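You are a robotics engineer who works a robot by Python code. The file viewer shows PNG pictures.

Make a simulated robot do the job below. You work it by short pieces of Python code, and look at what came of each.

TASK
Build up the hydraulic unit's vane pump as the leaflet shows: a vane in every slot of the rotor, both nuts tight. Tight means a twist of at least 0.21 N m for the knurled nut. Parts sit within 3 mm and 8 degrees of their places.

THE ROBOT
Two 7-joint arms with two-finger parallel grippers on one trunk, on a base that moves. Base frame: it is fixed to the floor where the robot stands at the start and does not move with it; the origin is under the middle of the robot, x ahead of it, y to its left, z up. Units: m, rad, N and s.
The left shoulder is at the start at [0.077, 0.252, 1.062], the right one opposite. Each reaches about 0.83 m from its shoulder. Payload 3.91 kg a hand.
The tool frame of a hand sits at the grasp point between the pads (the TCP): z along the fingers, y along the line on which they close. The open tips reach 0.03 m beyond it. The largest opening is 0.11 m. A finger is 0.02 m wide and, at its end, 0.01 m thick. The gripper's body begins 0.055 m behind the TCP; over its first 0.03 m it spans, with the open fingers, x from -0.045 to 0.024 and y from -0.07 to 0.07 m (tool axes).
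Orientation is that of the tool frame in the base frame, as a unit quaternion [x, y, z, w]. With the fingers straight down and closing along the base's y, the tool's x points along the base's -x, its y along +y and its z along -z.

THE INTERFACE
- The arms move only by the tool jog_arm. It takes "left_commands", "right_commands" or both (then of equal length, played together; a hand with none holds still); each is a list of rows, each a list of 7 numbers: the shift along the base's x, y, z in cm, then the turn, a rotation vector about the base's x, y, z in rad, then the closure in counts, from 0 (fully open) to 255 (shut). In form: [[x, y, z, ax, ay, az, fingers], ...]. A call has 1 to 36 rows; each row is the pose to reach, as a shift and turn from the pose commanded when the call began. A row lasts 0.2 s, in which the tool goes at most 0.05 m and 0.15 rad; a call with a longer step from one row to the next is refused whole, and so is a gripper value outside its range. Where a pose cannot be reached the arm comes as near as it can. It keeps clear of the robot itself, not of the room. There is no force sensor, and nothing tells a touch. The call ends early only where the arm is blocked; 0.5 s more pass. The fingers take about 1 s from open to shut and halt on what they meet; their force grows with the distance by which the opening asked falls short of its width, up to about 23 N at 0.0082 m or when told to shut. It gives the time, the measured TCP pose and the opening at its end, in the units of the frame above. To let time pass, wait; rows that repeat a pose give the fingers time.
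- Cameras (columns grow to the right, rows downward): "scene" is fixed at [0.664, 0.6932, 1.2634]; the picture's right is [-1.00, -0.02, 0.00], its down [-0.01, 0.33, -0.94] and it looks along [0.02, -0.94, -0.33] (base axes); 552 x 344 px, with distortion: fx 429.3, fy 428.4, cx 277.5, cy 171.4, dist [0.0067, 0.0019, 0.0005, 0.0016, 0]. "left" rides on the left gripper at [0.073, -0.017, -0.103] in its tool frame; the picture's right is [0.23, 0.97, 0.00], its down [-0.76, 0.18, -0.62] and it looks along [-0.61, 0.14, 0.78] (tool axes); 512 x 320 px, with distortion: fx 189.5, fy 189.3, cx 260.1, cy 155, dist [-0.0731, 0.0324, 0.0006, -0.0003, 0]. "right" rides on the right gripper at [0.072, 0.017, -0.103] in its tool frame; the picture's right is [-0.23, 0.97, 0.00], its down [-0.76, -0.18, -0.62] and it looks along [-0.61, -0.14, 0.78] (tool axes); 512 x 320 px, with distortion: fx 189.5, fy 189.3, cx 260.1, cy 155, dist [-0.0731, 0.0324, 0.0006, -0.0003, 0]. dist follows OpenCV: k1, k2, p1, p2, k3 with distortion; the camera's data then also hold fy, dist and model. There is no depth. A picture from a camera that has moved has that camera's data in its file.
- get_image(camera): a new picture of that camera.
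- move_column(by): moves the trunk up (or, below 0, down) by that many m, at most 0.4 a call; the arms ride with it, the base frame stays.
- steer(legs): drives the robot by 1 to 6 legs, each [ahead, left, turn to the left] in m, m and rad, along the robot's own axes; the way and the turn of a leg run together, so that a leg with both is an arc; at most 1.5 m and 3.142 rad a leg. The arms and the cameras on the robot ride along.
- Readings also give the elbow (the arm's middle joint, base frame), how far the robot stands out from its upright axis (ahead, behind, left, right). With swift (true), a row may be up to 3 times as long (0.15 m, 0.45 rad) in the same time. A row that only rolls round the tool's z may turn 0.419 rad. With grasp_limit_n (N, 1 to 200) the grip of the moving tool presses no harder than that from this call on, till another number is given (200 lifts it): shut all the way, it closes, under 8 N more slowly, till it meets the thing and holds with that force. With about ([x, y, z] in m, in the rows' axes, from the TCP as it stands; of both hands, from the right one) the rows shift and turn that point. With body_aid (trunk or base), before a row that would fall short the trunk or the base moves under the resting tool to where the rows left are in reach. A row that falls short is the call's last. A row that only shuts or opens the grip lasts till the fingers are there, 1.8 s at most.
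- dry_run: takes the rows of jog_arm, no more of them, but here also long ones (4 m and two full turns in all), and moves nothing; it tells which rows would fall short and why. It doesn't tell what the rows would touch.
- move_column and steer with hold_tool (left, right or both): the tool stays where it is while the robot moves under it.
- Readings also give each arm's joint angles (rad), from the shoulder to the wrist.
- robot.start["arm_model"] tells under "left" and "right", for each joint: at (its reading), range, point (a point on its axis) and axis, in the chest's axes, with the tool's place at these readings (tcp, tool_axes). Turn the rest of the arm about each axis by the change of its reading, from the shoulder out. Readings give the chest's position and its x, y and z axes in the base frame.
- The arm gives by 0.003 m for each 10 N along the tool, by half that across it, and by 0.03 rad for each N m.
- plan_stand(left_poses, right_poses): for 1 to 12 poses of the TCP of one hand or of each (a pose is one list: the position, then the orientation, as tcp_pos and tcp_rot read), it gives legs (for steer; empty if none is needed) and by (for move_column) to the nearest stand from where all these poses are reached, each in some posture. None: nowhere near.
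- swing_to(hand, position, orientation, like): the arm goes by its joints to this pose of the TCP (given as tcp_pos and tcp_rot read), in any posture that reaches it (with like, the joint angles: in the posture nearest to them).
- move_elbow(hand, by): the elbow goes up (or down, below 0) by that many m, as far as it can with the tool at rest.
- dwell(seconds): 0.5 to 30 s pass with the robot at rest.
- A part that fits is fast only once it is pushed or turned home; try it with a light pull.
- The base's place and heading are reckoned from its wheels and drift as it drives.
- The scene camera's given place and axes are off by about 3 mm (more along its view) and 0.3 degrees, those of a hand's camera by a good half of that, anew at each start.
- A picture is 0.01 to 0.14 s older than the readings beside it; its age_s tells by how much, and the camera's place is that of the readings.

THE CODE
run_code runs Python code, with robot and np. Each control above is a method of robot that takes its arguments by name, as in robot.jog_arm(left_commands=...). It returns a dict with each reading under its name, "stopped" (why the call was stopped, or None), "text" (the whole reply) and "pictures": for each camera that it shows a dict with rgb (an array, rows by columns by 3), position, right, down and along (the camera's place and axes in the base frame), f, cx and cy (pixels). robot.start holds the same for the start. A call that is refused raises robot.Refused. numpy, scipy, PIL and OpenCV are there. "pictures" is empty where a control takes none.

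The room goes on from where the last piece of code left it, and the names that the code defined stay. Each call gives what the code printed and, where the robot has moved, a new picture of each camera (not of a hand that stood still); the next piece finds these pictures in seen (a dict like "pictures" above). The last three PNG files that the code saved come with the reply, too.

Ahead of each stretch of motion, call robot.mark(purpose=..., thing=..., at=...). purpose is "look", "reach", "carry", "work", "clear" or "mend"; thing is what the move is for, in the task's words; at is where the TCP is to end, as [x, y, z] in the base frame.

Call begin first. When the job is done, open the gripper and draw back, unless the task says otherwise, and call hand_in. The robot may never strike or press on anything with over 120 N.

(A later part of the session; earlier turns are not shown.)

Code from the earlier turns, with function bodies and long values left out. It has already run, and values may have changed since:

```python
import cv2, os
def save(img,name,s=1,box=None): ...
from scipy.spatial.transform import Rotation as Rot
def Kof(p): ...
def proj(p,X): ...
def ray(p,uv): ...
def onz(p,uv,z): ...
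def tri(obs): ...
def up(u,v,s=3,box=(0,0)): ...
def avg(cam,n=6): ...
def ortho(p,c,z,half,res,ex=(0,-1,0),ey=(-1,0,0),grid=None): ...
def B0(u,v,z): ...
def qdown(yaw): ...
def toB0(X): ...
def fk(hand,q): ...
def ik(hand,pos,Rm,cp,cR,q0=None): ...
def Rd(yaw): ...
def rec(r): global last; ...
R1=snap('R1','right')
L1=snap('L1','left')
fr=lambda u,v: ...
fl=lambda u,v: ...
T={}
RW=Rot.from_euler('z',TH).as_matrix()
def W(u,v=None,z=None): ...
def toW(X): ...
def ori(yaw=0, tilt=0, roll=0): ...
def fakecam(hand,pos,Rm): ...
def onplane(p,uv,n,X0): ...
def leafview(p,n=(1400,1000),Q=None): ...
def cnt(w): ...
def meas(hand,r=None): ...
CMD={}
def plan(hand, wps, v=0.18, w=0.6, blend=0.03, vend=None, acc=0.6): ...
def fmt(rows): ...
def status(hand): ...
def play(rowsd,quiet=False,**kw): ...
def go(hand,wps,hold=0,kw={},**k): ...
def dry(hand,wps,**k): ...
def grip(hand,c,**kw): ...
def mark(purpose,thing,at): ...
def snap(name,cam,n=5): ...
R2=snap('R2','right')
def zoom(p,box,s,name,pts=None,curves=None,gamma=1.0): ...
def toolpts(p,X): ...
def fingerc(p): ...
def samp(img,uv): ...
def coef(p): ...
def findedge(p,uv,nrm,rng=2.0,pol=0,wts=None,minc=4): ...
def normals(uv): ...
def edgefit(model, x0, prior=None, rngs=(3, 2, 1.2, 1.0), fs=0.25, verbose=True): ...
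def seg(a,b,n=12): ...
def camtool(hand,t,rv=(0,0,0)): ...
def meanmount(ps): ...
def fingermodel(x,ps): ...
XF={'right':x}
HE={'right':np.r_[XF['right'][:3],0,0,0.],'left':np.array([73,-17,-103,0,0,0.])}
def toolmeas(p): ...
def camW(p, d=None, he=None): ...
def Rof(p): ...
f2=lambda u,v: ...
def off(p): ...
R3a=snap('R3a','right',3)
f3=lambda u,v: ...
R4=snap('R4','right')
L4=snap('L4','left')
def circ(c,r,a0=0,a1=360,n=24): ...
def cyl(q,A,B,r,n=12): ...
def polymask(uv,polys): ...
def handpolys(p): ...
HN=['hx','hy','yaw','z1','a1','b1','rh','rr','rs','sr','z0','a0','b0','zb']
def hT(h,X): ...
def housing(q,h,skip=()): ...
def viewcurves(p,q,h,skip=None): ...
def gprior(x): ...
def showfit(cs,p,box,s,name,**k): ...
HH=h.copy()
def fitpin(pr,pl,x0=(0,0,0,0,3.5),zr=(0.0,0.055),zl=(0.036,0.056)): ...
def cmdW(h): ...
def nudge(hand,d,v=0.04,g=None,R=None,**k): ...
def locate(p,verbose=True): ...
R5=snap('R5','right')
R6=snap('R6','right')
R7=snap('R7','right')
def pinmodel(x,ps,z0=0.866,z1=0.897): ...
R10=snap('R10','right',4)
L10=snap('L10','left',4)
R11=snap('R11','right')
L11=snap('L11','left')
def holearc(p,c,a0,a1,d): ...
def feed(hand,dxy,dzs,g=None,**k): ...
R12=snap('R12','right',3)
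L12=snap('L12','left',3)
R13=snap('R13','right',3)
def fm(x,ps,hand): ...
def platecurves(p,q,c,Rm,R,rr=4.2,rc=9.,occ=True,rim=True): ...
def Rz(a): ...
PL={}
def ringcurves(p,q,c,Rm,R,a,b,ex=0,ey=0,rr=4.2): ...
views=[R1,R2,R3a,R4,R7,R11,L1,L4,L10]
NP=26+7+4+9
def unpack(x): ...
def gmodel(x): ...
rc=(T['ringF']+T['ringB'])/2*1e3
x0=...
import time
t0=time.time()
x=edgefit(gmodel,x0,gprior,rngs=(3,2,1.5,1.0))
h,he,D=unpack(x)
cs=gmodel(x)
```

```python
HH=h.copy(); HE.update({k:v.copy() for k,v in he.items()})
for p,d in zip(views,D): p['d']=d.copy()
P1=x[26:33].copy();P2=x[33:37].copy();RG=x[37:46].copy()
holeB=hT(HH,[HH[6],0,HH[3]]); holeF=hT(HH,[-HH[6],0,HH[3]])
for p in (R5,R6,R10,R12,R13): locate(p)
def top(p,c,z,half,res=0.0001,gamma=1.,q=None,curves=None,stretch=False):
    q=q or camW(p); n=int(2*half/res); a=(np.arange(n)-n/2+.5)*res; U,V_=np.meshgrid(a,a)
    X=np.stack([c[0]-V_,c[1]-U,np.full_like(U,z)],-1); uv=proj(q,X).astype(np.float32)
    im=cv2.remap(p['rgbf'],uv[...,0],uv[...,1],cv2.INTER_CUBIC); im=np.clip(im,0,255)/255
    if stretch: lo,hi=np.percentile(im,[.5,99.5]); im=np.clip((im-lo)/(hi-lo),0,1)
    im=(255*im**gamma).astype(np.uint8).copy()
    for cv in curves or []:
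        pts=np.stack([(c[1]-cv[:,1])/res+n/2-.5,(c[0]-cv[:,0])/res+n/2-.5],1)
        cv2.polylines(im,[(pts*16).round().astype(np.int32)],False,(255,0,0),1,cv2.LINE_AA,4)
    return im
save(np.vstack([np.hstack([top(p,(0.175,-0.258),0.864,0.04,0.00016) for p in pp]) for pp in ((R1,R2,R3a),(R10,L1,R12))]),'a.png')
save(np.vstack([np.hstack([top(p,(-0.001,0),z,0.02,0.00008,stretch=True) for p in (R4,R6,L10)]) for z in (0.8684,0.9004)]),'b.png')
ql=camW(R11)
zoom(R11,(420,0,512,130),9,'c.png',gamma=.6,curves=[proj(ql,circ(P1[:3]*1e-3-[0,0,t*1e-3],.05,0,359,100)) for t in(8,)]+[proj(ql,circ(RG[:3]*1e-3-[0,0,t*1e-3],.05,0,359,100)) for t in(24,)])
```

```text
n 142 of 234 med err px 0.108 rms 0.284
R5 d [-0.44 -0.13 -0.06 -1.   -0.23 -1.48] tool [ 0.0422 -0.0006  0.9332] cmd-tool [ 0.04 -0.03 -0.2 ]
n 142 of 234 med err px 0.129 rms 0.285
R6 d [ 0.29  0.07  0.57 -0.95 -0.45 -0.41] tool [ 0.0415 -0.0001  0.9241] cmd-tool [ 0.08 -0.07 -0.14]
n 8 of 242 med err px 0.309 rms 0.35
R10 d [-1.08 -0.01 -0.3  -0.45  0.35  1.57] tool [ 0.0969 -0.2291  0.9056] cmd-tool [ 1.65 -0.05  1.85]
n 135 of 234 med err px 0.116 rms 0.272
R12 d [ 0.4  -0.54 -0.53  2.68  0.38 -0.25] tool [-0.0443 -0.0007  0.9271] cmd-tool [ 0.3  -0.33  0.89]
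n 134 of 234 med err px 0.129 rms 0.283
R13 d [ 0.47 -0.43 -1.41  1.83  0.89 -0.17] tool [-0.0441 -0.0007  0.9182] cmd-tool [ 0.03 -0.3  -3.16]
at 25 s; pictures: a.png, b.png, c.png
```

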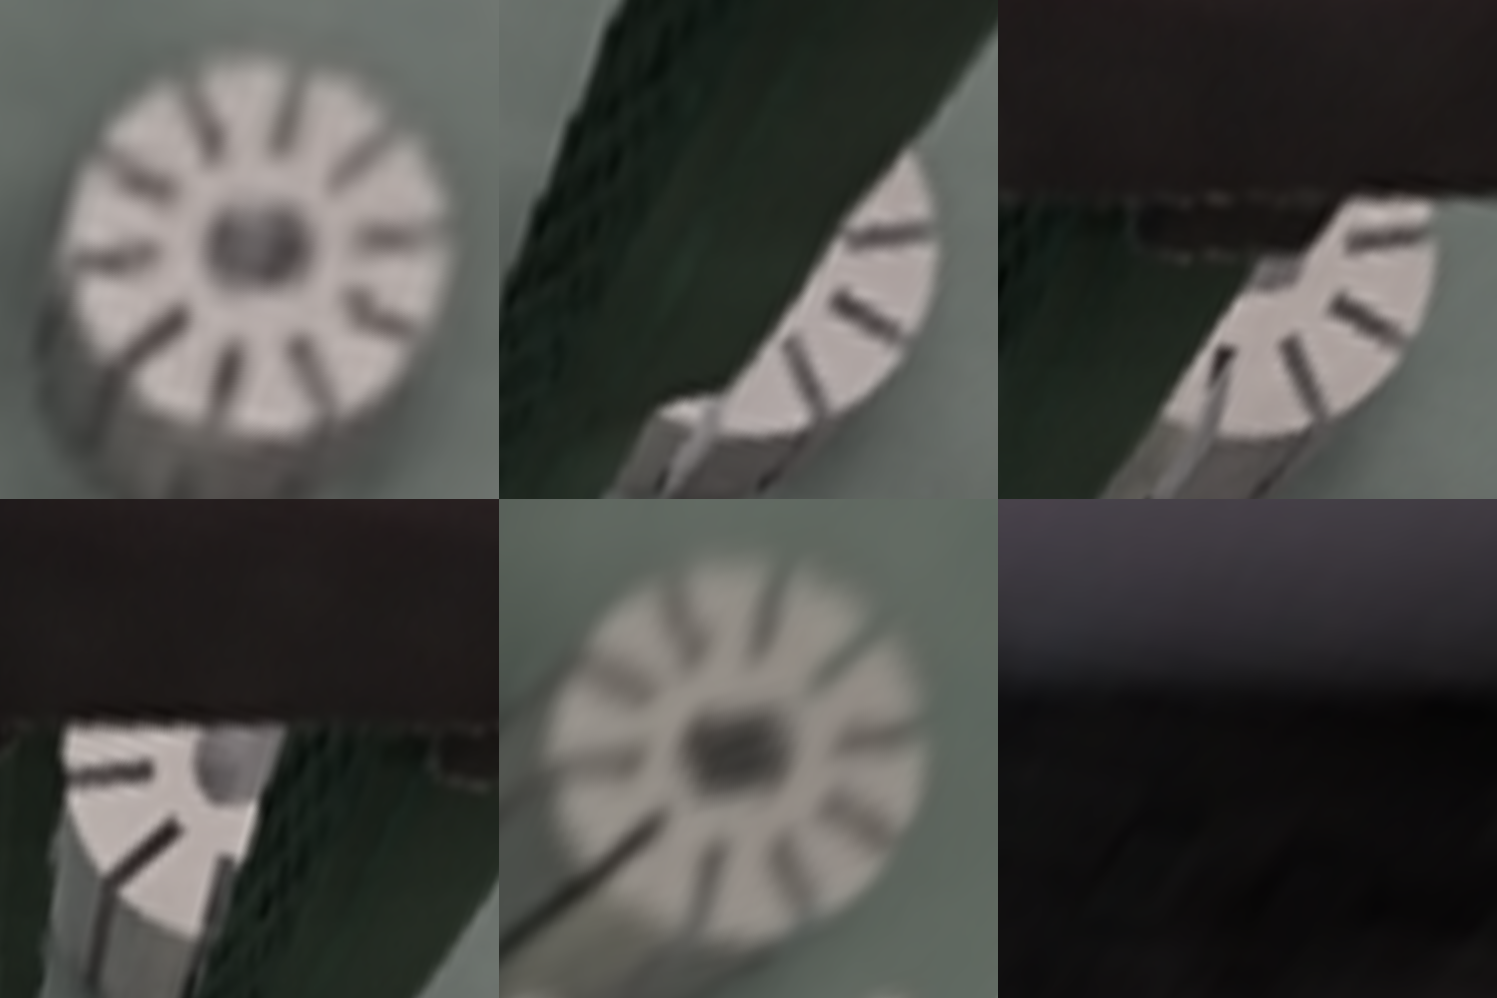

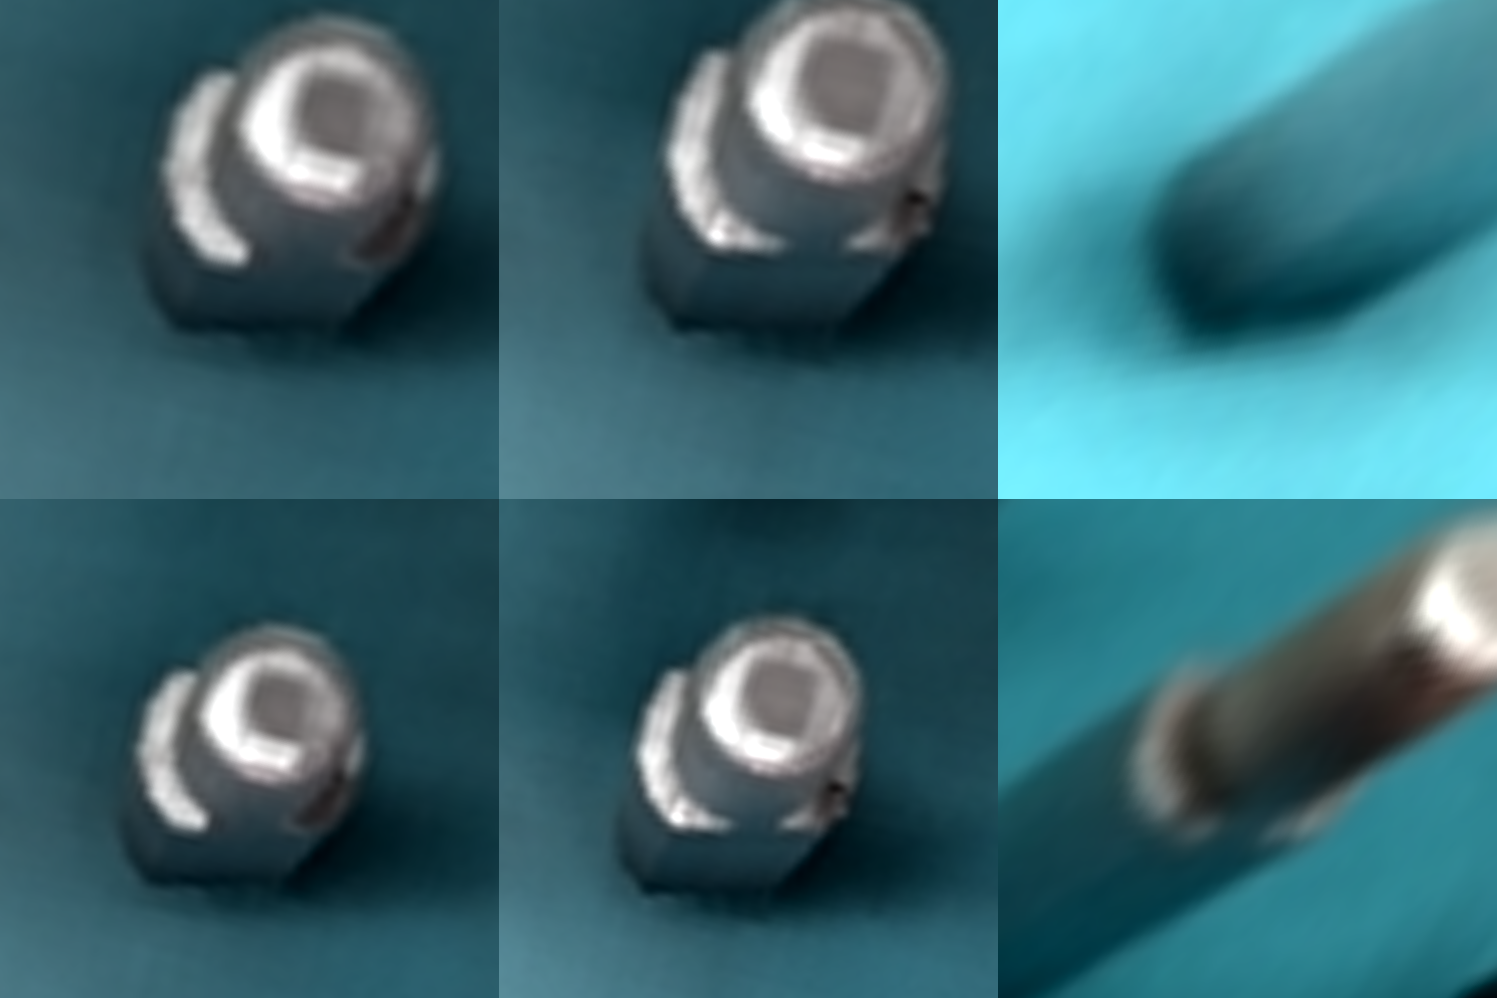

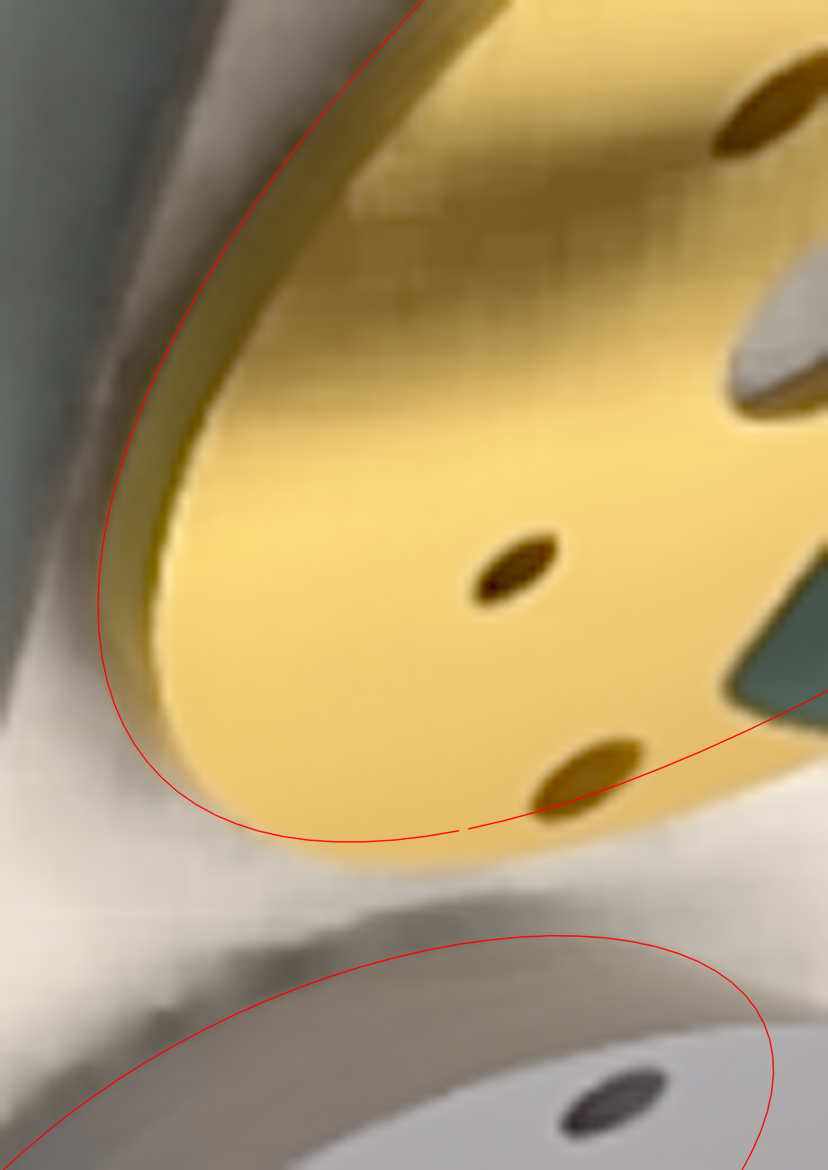

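```python
def simcam(hand,pos,yaw,w,tilt=0):
    p={k:R1[k] for k in('f','fy','cx','cy','dist')}; p['cam']=hand; p['w']=w; p['tm']=(np.array(pos,float),RW.T@ori(yaw,tilt)); return p,camW(p)
def vis(hand,pos,yaw,w,X,tilt=0):
    p,q=simcam(hand,pos,yaw,w,tilt); uv=proj(q,X); ok=polymask(uv,handpolys(p))&(uv[:,0]>5)&(uv[:,0]<507)&(uv[:,1]>5)&(uv[:,1]<315); return uv,ok
X=np.array([[-.042,0,.914],[.042,0,.914],[-.042,0,.875],[.042,0,.875],[0,-.064,.93],[0,0,.925],[-.056,-.077,.868],[.056,-.077,.868],[.175,-.258,.864]])
for pos,yaw in [((0.0,-0.21,0.99),20),((0.03,-0.21,0.99),20),((0.03,-0.21,1.01),25),((0.06,-0.21,1.0),30),((0.06,-0.21,1.0),45),((0.03,-0.2,1.0),10)]:
    uv,ok=vis('right',pos,yaw,0.075,X); print(pos,yaw,ok*1,uv.round().astype(int).tolist())
```

```text
(0.0, -0.21, 0.99) 20 [1 1 1 1 1 1 1 0 1] [[481, 89], [422, 156], [447, 77], [404, 139], [403, 128], [455, 132], [388, 53], [348, 138], [221, 183]]
(0.03, -0.21, 0.99) 20 [0 1 1 1 1 1 1 1 1] [[519, 51], [439, 136], [471, 46], [417, 120], [422, 99], [481, 105], [404, 19], [356, 120], [221, 170]]
(0.03, -0.21, 1.01) 25 [1 1 1 1 1 1 1 0 0] [[477, 71], [417, 139], [445, 63], [399, 124], [403, 104], [450, 114], [392, 33], [346, 120], [215, 160]]
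(0.06, -0.21, 1.0) 30 [0 1 1 1 1 1 1 1 0] [[511, 61], [429, 136], [469, 55], [409, 121], [425, 93], [471, 109], [418, 15], [355, 112], [209, 146]]
(0.06, -0.21, 1.0) 45 [1 0 1 1 1 1 1 0 0] [[461, 122], [396, 167], [436, 108], [382, 150], [404, 130], [431, 152], [409, 63], [339, 132], [192, 133]]
(0.03, -0.2, 1.0) 10 [0 1 0 1 1 1 0 1 1] [[527, -11], [446, 102], [470, -2], [421, 90], [413, 67], [487, 60], [384, -11], [355, 101], [231, 171]]
at 25 s; pictures: none, as the robot has not moved
```

```python
c=cmdW('right')
mark('clear','second dowel pin',[0.02,-0.21,1.0])
play({'right':np.array([[0,0,0.003,0,0,0,cnt(0.012)],[0,0,0.003,0,0,0,cnt(0.022)]])},quiet=True)
rr=plan('right',[([c[0],c[1],0.965],None,None,0.12),([-0.04,-0.09,0.985],ori(8),cnt(0.04)),([0.02,-0.21,1.0],ori(22),cnt(0.078))],acc=0.4)
oL=off(L4); print(oL)
tg=np.array([P1[0]*1e-3,P1[1]*1e-3,0.8835])+[oL[0],oL[1],0]
rl=plan('left',[([tg[0],tg[1],0.915],ori(-25),0,0.06),([tg[0],tg[1],0.899],None,0,0.05)],acc=0.4,w=0.4)
mark('reach','first port plate',tg)
play({'right':rr,'left':rl})
R14=snap('R14','right');L14=snap('L14','left')
R14['skip']=('holeB','holeF'); locate(R14)
def fitplate(ps,x0,sig=(3,3,1,30)):
    for p in ps: p.pop('pm',None)
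    m=lambda x:sum([platecurves(p,camW(p),x[:3]*1e-3,Rz(x[3]*1e-3),P1[4],P1[5],P1[6]) for p in ps],[])
    x=edgefit(m,x0[:4],lambda x:(x-x0[:4])/sig,rngs=(3,2,1.2,1)); return x,m
x,m=fitplate([L14],P1); print(x,(x[:3]-camW(L14)['tool'][0]*1e3))
showfit(m(x),L14,(130,0,400,200),5,'a.png'); zoom(R14,(330,20,512,180),7,'b.png')
```

```text
[ 0.0011  0.0002 -0.0004]
right t 28.7 tcpW [ 0.0183 -0.21    0.9997] meas-cmd mm [-1.7  0.  -0.3] rot mrad [-0.8 -2.7 -4.2] w 0.0781 q [2.33, 0.749, -1.449, 1.888, -1.349, 1.768, -2.344] 
left t 28.7 tcpW [-0.0537  0.2109  0.898 ] meas-cmd mm [-0.6 -1.  -1. ] rot mrad [-2.  -0.2 -0.5] w 0.11 q [2.136, 0.983, -1.501, 2.239, 1.62, -1.627, 0.812] 
n 172 of 210 med err px 0.106 rms 0.252
R14 d [ 0.5   0.02 -0.09 -2.11  0.9   0.1 ] tool [ 0.0197 -0.2097  0.9999] cmd-tool [ 0.27 -0.32  0.1 ]
n 102 of 128 med err px 0.148 rms 0.261
[-52.9268 210.5386 860.1291  10.094 ] [  0.548   -0.2737 -37.959 ]
at 29 s; pictures: scene, right, left, a.png, b.png
```

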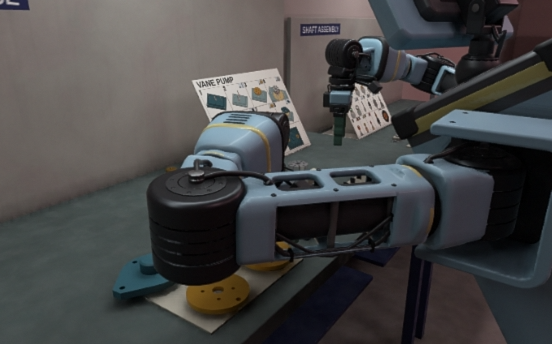

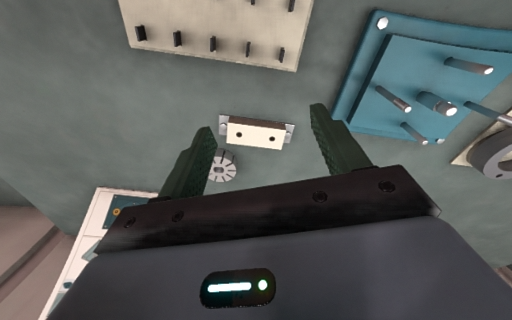

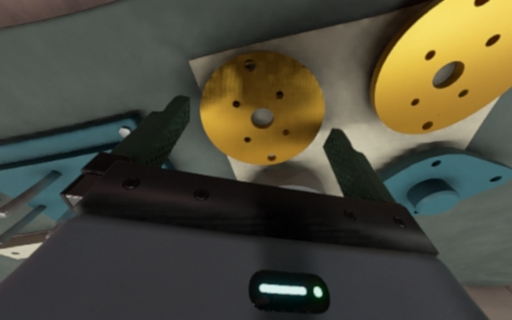

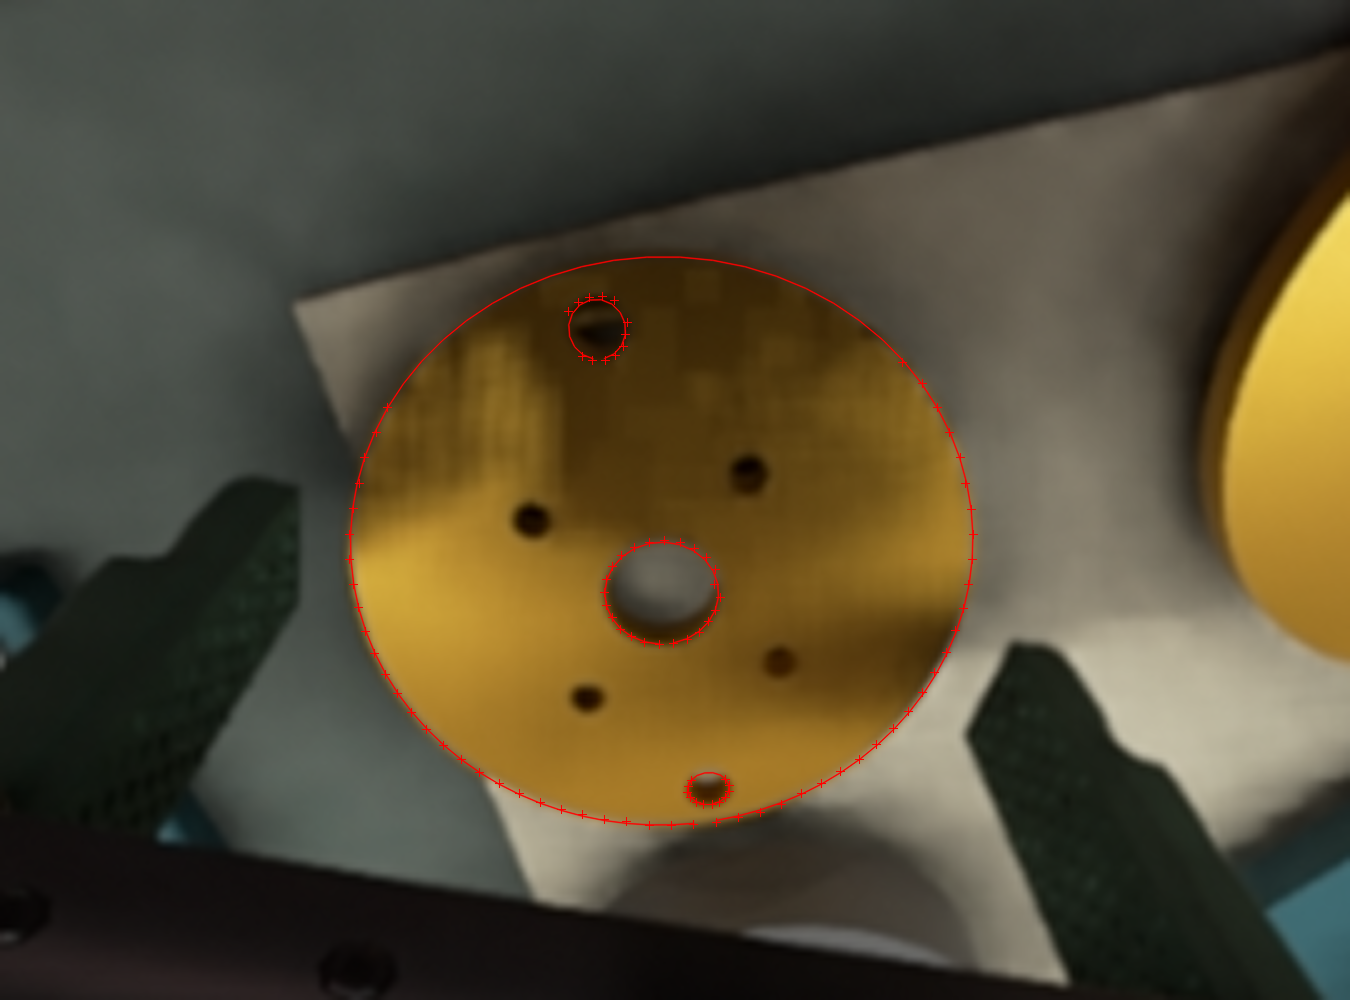

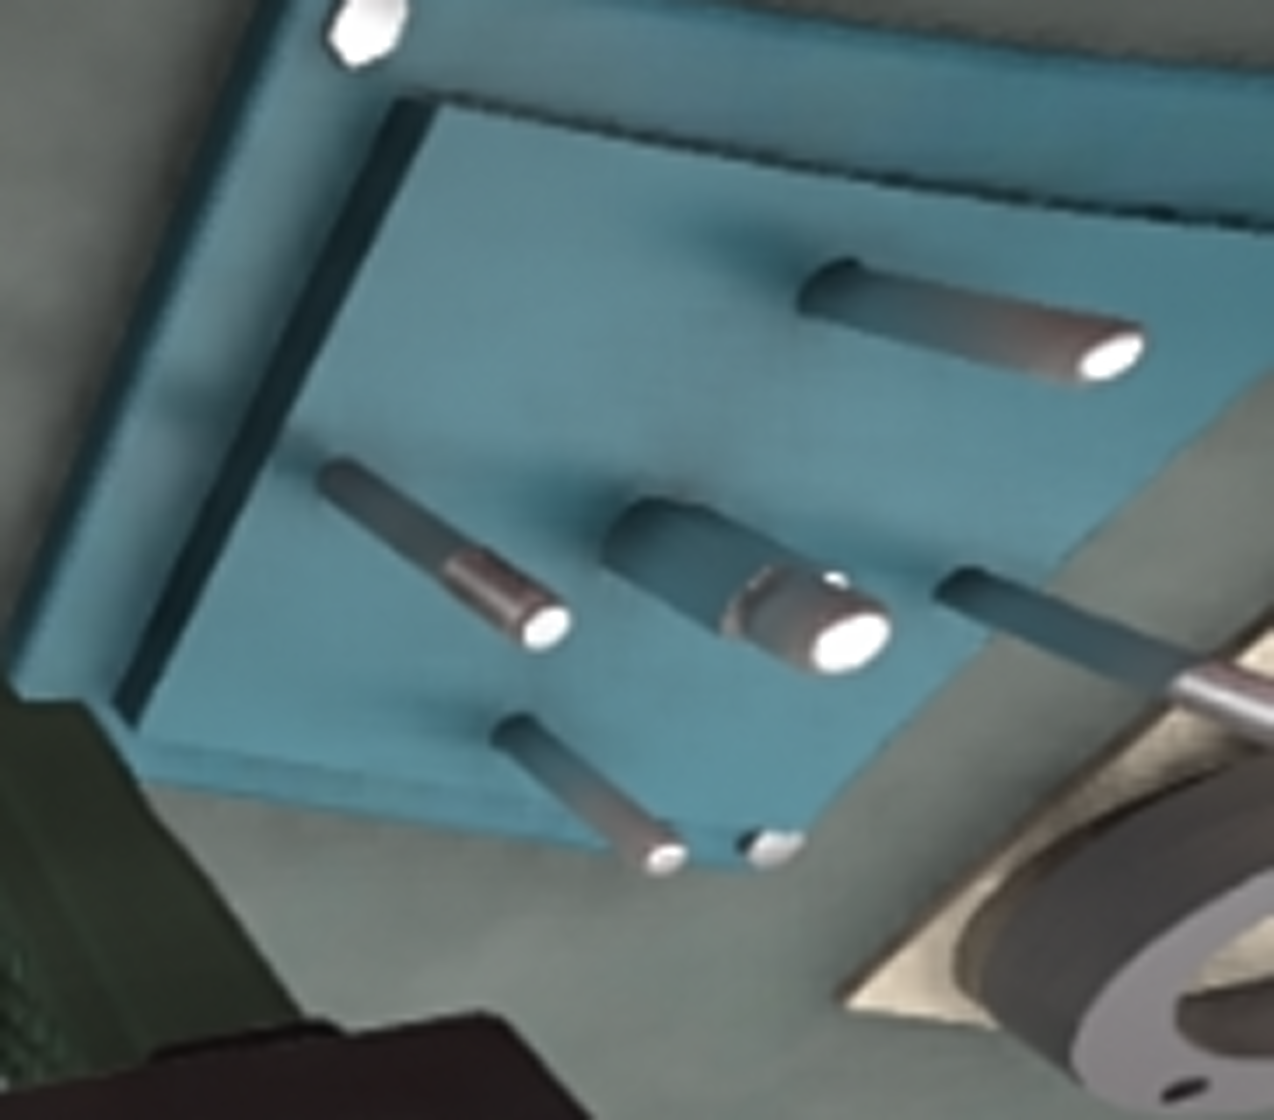

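```python
nudge('left',[0.5,-0.2,-15.5],v=0.05)
grip('left',255)
L15=snap('L15','left')
x,m=fitplate([L15],P1); print(x,(x[:3]-camW(L15)['tool'][0]*1e3))
c=cmdW('left')
tg=np.array([HH[0]*1e-3+0.001,HH[1]*1e-3,0.952])
mark('carry','first port plate',[tg[0],tg[1],0.899])
wps=[([c[0],c[1],0.90],None,None,0.05),([c[0],c[1]-0.01,0.977],None,None,0.12),([tg[0],tg[1],0.977],ori(-25-0.45),None,0.16),(tg,None,None,0.05)]
dry('left',wps,acc=0.4)
go('left',wps,acc=0.4)
L16=snap('L16','left');R16=snap('R16','right')
zoom(L16,(100,0,430,200),4,'a.png',gamma=.7); zoom(R16,(330,20,512,180),7,'b.png',gamma=.7)
```

```text
left t 29.8 tcpW [-0.0542  0.2111  0.8829] meas-cmd mm [-1.6 -0.6 -0.6] rot mrad [-2.  -0.2 -0.5] w 0.11 q [2.135, 0.984, -1.548, 2.241, 1.588, -1.588, 0.812] 
left t 30.7 tcpW [-0.0543  0.2111  0.8831] meas-cmd mm [-1.7 -0.6 -0.4] rot mrad [-2.2  1.8 -0.5] w 0.0998 q [2.135, 0.984, -1.548, 2.241, 1.588, -1.588, 0.812] 
n 92 of 128 med err px 0.171 rms 0.334
[-53.4021 210.2774 860.6347   7.388 ] [  0.3779  -0.2777 -22.2511]
16 rows: every row is in reach
left t 34.4 tcpW [-0.0008 -0.0024  0.95  ] meas-cmd mm [-0.6 -2.2 -2. ] rot mrad [ 2.   0.1 -1.6] w 0.0998 q [2.255, 0.286, -1.494, 1.751, 1.71, -1.662, 1.019]
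at 34 s; pictures: scene, left, a.png, b.png
```

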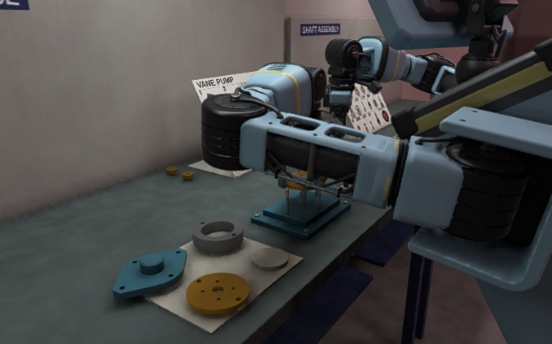

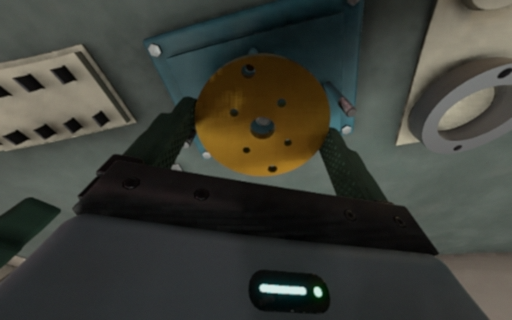

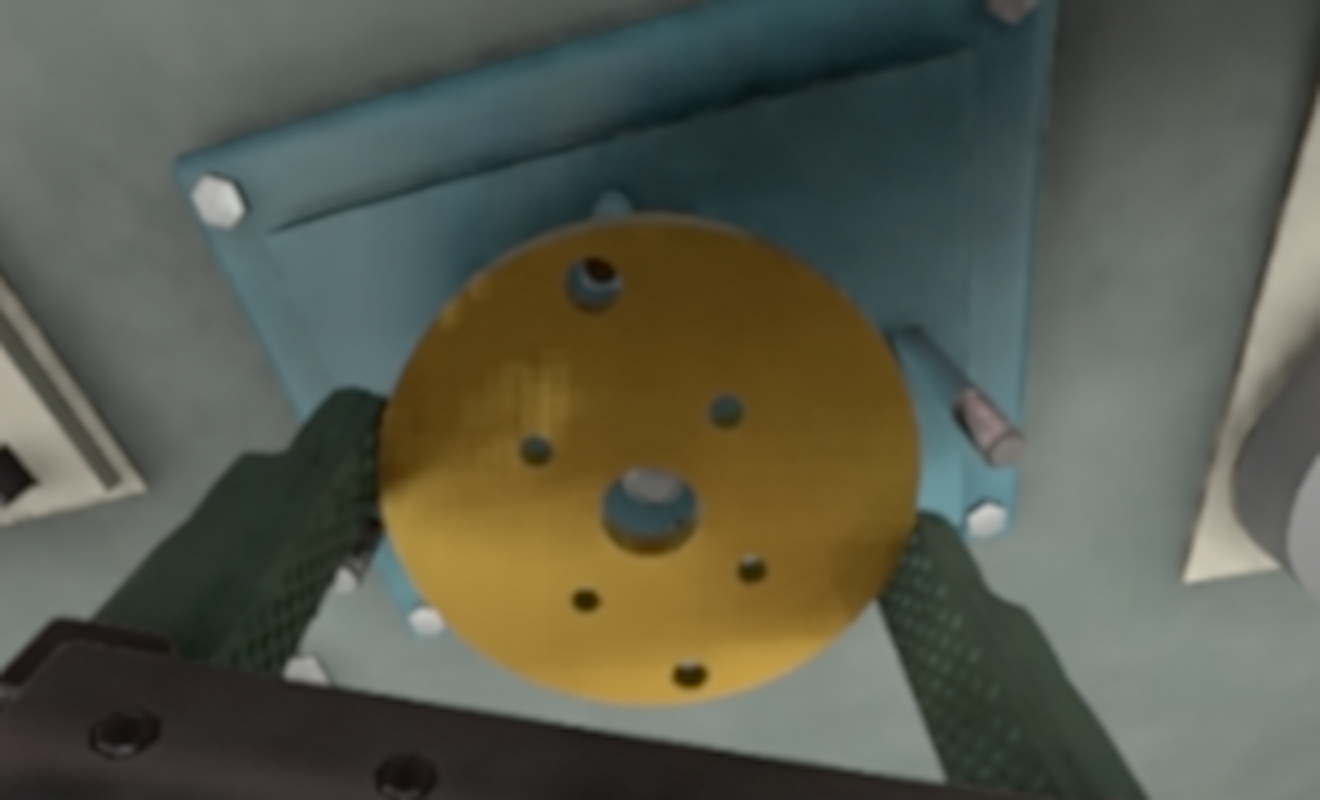

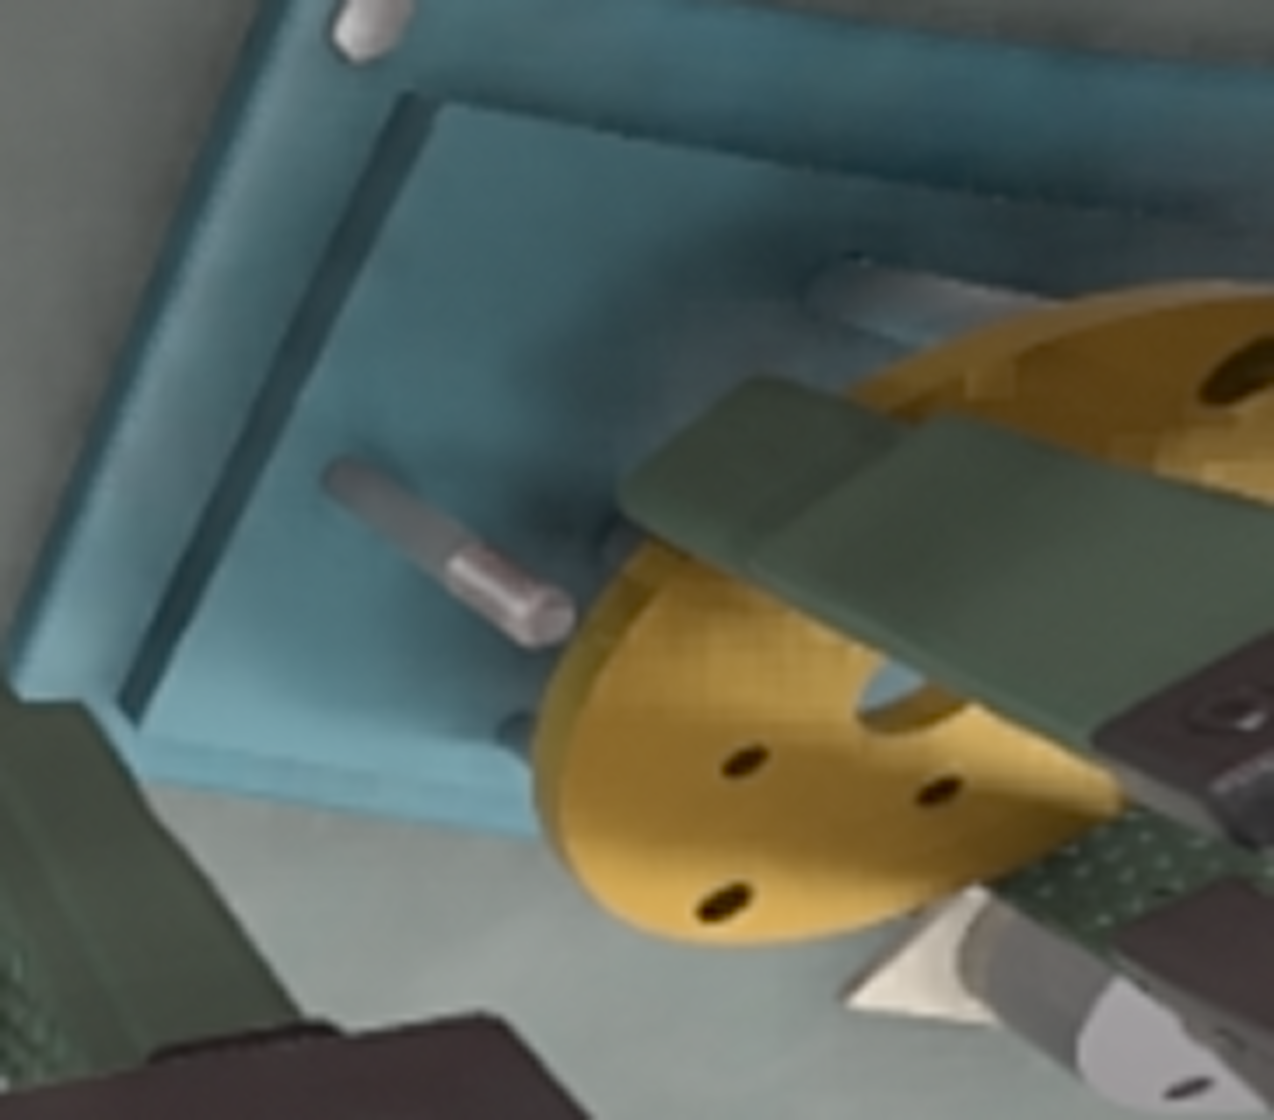

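```python
def hexc(q,b):
    a=np.radians(b[4]+60*np.arange(7)); Vx=np.stack([b[0]+b[3]*np.cos(a),b[1]+b[3]*np.sin(a),0*a+b[2]],1)*1e-3
    return [proj(q,seg(Vx[i]*.75+Vx[i+1]*.25,Vx[i]*.25+Vx[i+1]*.75,3)) for i in range(6)]
BOLT={}
ims=[]
for nm,(u,v),ps in (('FR',(-65,-89),[R1,R11,R14,L1]),('FL',(-65,89),[R1,R11,L1,L4]),('BR',(63,-89),[R1,R2,R3a,R4,R7,L1]),('BL',(63,89),[R1,R4,R7,L1])):
    best=None
    for a0 in (0,20,40):
        m=lambda b:[(p,c,{'minc':8}) for p in ps for c in hexc(camW(p),b)]
        b=edgefit(m,[u,v,859,5.6,a0],lambda b:[(b[2]-859)/2],rngs=(2.5,1.5,1),verbose=False)
        e=np.concatenate([((c-o[0])*o[1]).sum(1)[o[2]] for (p,c,_),o in zip(m(b),edgefit.ob)]); sc=np.minimum(np.abs(e),.5).mean()
        if best is None or sc<best[0]: best=(sc,b)
    BOLT[nm]=best[1]; print(nm,best)
    ims.append(np.hstack([top(p,BOLT[nm][:2]*1e-3,BOLT[nm][2]*1e-3,.012,.0001,curves=[circ(BOLT[nm][:3]*1e-3,BOLT[nm][3]*1e-3,BOLT[nm][4],BOLT[nm][4]+359.9,7)]) for p in ps[:4]]))
save(np.vstack(ims),'a.png')
# pins as they stand
def standpin(x,ps):
    out=[]
    for p in ps:
        q=camW(p)
        for c in cyl(q,np.r_[x[:2]*1e-3,.874],np.r_[x[:2]*1e-3,.909],x[2]*1e-3,16): out.append((p,c,{'minc':2}))
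    return out
locate(L10)
x=edgefit(lambda x:standpin(x,[R14,L10]),np.r_[holeB[:2]*1e3,3.6]);print('pinB',x,holeB*1e3)
x=edgefit(lambda x:standpin(x,[R14]),np.r_[holeF[:2]*1e3,3.6],lambda x:[(x[1]-holeF[1]*1e3)/.2]);print('pinF',x,holeF*1e3)
q=camW(R14); zoom(R14,(400,45,512,160),10,'b.png',curves=[proj(q,circ([*c[:2],z],r,0,359)) for c,z,r in((holeF,.9135,.003),(holeB,.9135,.003),(hT(HH,[0,0,0]),.9125,.0055),(hT(HH,[0,-64,0]),.9305,.0035))])
```

```text
FR (np.float64(0.12794394193316094), array([-65.0595, -89.1899, 858.3515,   5.8471,   2.7681]))
FL (np.float64(0.12465998003754623), array([-65.2507,  88.6633, 858.6192,   5.7029,  -0.3802]))
BR (np.float64(0.16858935753803872), array([ 62.9111, -89.1631, 858.4466,   5.7854,  58.403 ]))
BL (np.float64(0.09241817433182095), array([ 62.7086,  88.9192, 858.3442,   5.8982,  -0.0144]))
n 56 of 148 med err px 0.118 rms 0.253
L10 d [ 0.54 -0.35 -0.38  1.02 -1.18  0.48] tool [-0.0584  0.2124  0.9552] cmd-tool [ 1.11  0.45 -0.22]
n 63 of 64 med err px 0.085 rms 0.157
pinB [40.7162 -0.2049  3.8514] [ 40.7931  -0.2141 868.3872]
n 32 of 32 med err px 0.077 rms 0.211
pinF [-42.8649  -0.3469   3.9386] [-43.0412  -0.347  868.3872]
at 34 s; pictures: a.png, b.png
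```

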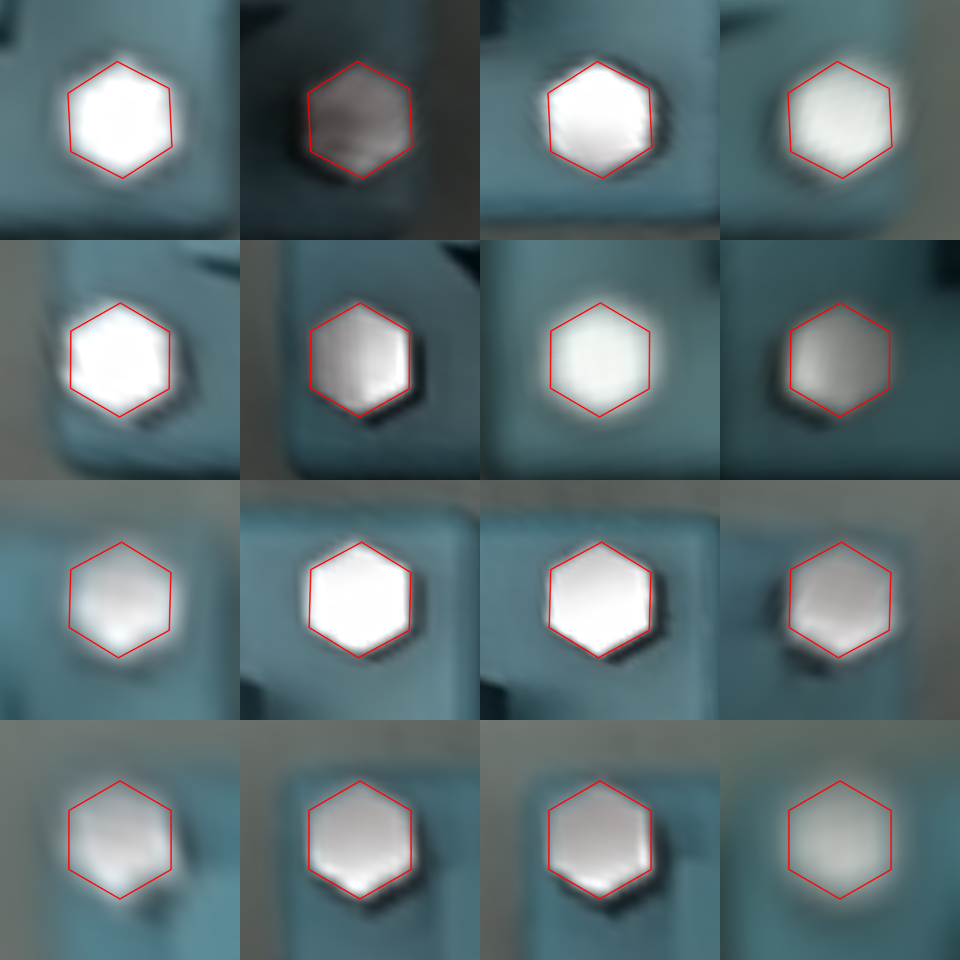

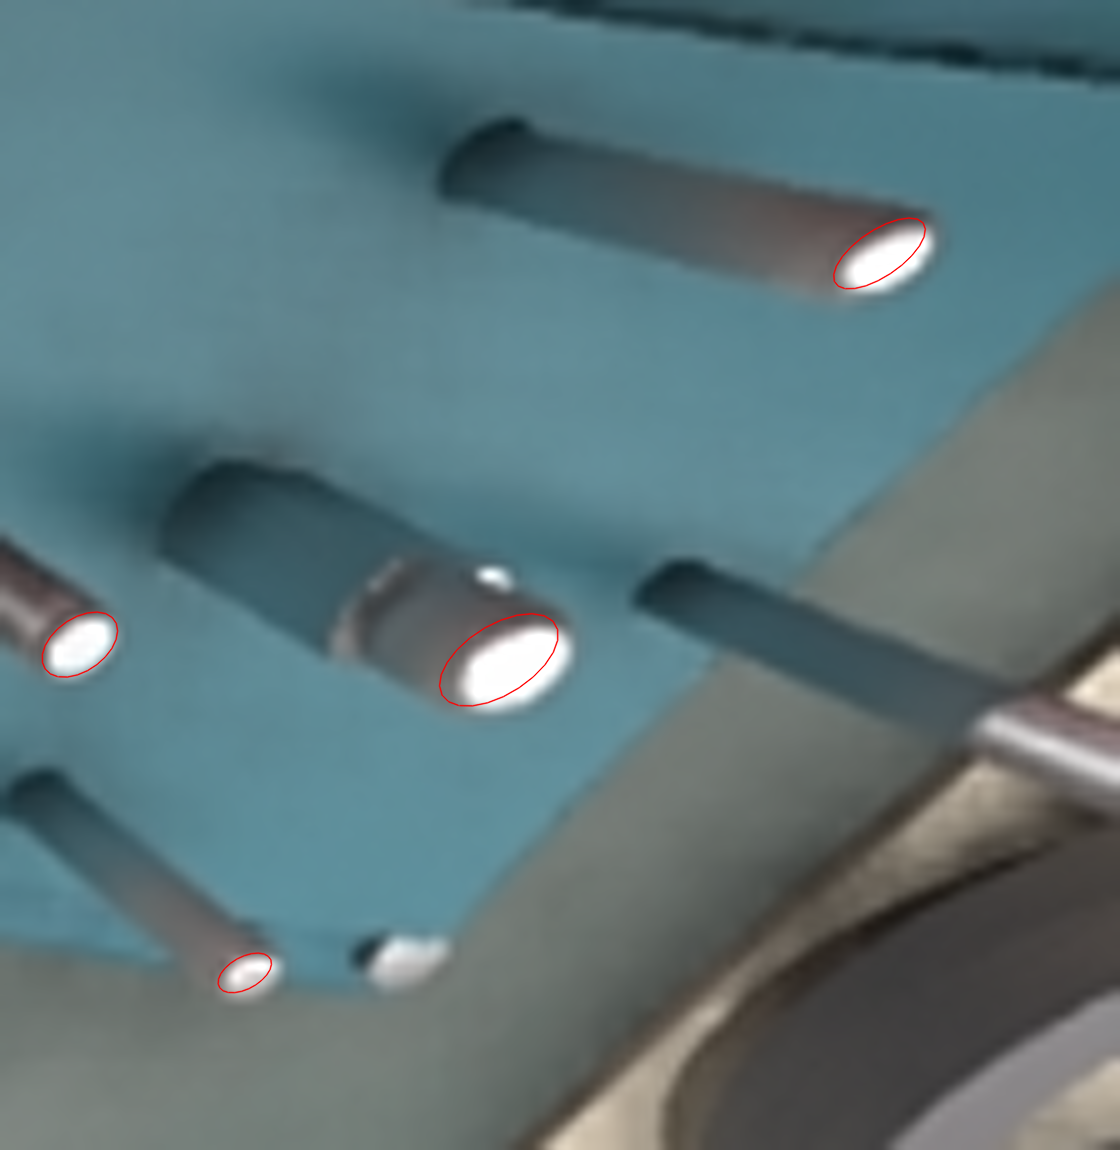

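```python
def cylpoly(q,c,r,z0,z1):
    X=np.vstack([circ([c[0],c[1],z],r,n=36) for z in(z0,z1)]); X=X[((X-q['position'])@Rof(q)[2])>0.02]
    return cv2.convexHull(np.float32(proj(q,X)))[:,0]
def otherhand(q,po):
    pos,Rm=camW(po)['tool']; w=po['w']/2; out=[]
    boxes=[[[x,s*(w+y),z] for x in(-.011,.011) for y,z in((0,.03),(.0105,.03),(.017,.008),(.022,-.055),(0,-.055))] for s in(-1,1)]
    boxes.append([[x,y,z] for x in(-.046,.026) for y in(-.072,.072) for z in(-.04,-.13)])
    for b in boxes:
        X=pos+np.array(b)@Rm.T; c=(X-q['position'])@Rof(q).T; k=(c[:,2]>0.02)&(np.hypot(c[:,0],c[:,1])<2.5*c[:,2])
        if k.sum()>=3: out.append(cv2.convexHull(np.float32(proj(q,X[k])))[:,0])
    return out
def hcurves(p,q):
    cs=housing(q,HH,p.get('skip',('holeF','holeB')))
    for i,(su,sv) in enumerate(((-1,-1),(-1,1),(1,-1),(1,1))):
        c=hT(HH,[su*64,sv*89,858.4])*1e3
        for j,e in enumerate(hexc(q,[*c,5.8,0])): cs['bolt%d%d'%(i,j)]=e
    if 'hm' not in p: p['hm']={}
    out=[]; polys=None
    for k,uv in cs.items():
        if k not in p['hm']:
            polys=polys or handpolys(p)+p.get('occ',[]); p['hm'][k]=polymask(uv,polys)
        if p['hm'][k].any(): out.append((p,uv,{'mask':p['hm'][k],'minc':6 if k[0:4]=='bolt' else 2.0,'name':k}))
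    return out
DS=np.array([.5,.5,.5,1.5,1.5,1.5])
def locate(p,verbose=True):
    p.pop('hm',None); m=lambda d:hcurves(p,camW(p,d))
    p['d']=edgefit(m,np.zeros(6),lambda d:d/DS,rngs=(2,1.3,1.0),verbose=verbose)
    if verbose: print(p['name'],'d',p['d'].round(2),'tool',(camW(p)['tool'][0]*1e3).round(2),'cmd-tool',(off(p)*1e3).round(2),'sd',edgefit.sd[:3].round(2))
    return m
def Rxyz(a): return Rot.from_euler('xyz',np.array(a)*1e-3).as_matrix()
def portc(p,q,c,Rm):
    out=platecurves(p,q,c,Rm,P1[4],P1[5],P1[6])
    for i in range(4):
        uv=proj(q,c+circ([PORT[0]*np.cos(np.pi/4+i*np.pi/2),PORT[0]*np.sin(np.pi/4+i*np.pi/2),0],PORT[1],n=12)@Rm.T*1e-3); key=('port',i)
        if key not in p['pm']: p['pm'][key]=polymask(uv,handpolys(p)+p.get('occ',[]))
        out.append((p,uv,{'mask':p['pm'][key]}))
    return out
def f_(x):
    global PORT
    PORT=x; return portc(L4,camW(L4),P1[:3]*1e-3,Rz(P1[3]*1e-3))[-4:]
L4.pop('pm',None); PORT=edgefit(f_,[22,2.6],rngs=(3,2,1)); print(PORT)
def heldfit(own,oth,curvef,x0,rad,thick,sig=(2,2,.7,10,10,20)):
    ps=[own]+([oth] if oth is not None else []); x0=np.array(x0,float)
    for p in ps:
        q=camW(p); hp=otherhand(q,own) if p is not own else (otherhand(q,oth) if oth is not None else [])
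        p['occ']=hp+[cylpoly(q,x0[:2]*1e-3,rad*1e-3,(x0[2]-thick)*1e-3,x0[2]*1e-3)]+[cylpoly(q,c,r,z0,z1) for c,r,z0,z1 in STACK]; locate(p); p['occ']=hp; p.pop('pm',None)
    def m(x):
        out=[]
        for i,p in enumerate(ps):
            q=camW(p,x[6+6*i:12+6*i]); out+=hcurves(p,q)+curvef(p,q,x[:3]*1e-3,Rxyz(x[3:6]))
        return out
    x=edgefit(m,np.r_[x0,np.concatenate([p['d'] for p in ps])],lambda x:np.r_[(x[:6]-x0)/sig,(x[6:].reshape(-1,6)/DS).ravel()],rngs=(3,2,1.2,1))
    for i,p in enumerate(ps): p['d']=x[6+6*i:12+6*i]
    print('part',x[:6].round(2),'sd',edgefit.sd[:6].round(2),' offset from axis',(x[:2]-HH[:2]).round(2),'yaw',round(x[5]-HH[2],1),'in tool',(x[:3]-camW(own)['tool'][0]*1e3).round(2))
    return x,m
STACK=[]
t=camW(L16)['tool'][0]*1e3
x,m=heldfit(L16,R16,portc,[t[0]+.4,t[1]-.3,t[2]-22.3,0,0,0],50,8)
cs=m(x); showfit(cs,L16,(130,0,380,190),5,'a.png',gamma=.7); showfit(cs,R16,(330,0,512,180),6,'b.png',gamma=.7)
```

```text
n 48 of 48 med err px 0.099 rms 0.172
[24.0769  2.6499]
n 141 of 240 med err px 0.195 rms 0.352
L16 d [-0.66  0.5   1.25  0.38  0.35  0.33] tool [ -1.76  -1.24 951.03] cmd-tool [1.64 0.96 0.97] sd [0.13 0.17 0.13]
n 113 of 222 med err px 0.136 rms 0.222
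R16 d [ 0.31 -0.1  -0.33 -1.07 -0.79  0.62] tool [  19.94 -210.14  999.49] cmd-tool [0.06 0.14 0.51] sd [0.18 0.17 0.24]
n 431 of 814 med err px 0.16 rms 0.322
part [ -1.65  -1.37 929.14  10.39   4.15   3.56] sd [0.11 0.1  0.13 3.13 2.08 1.63]  offset from axis [-0.52 -1.08] yaw 2.0 in tool [  0.15  -0.3  -21.94]
at 34 s; pictures: a.png, b.png
```

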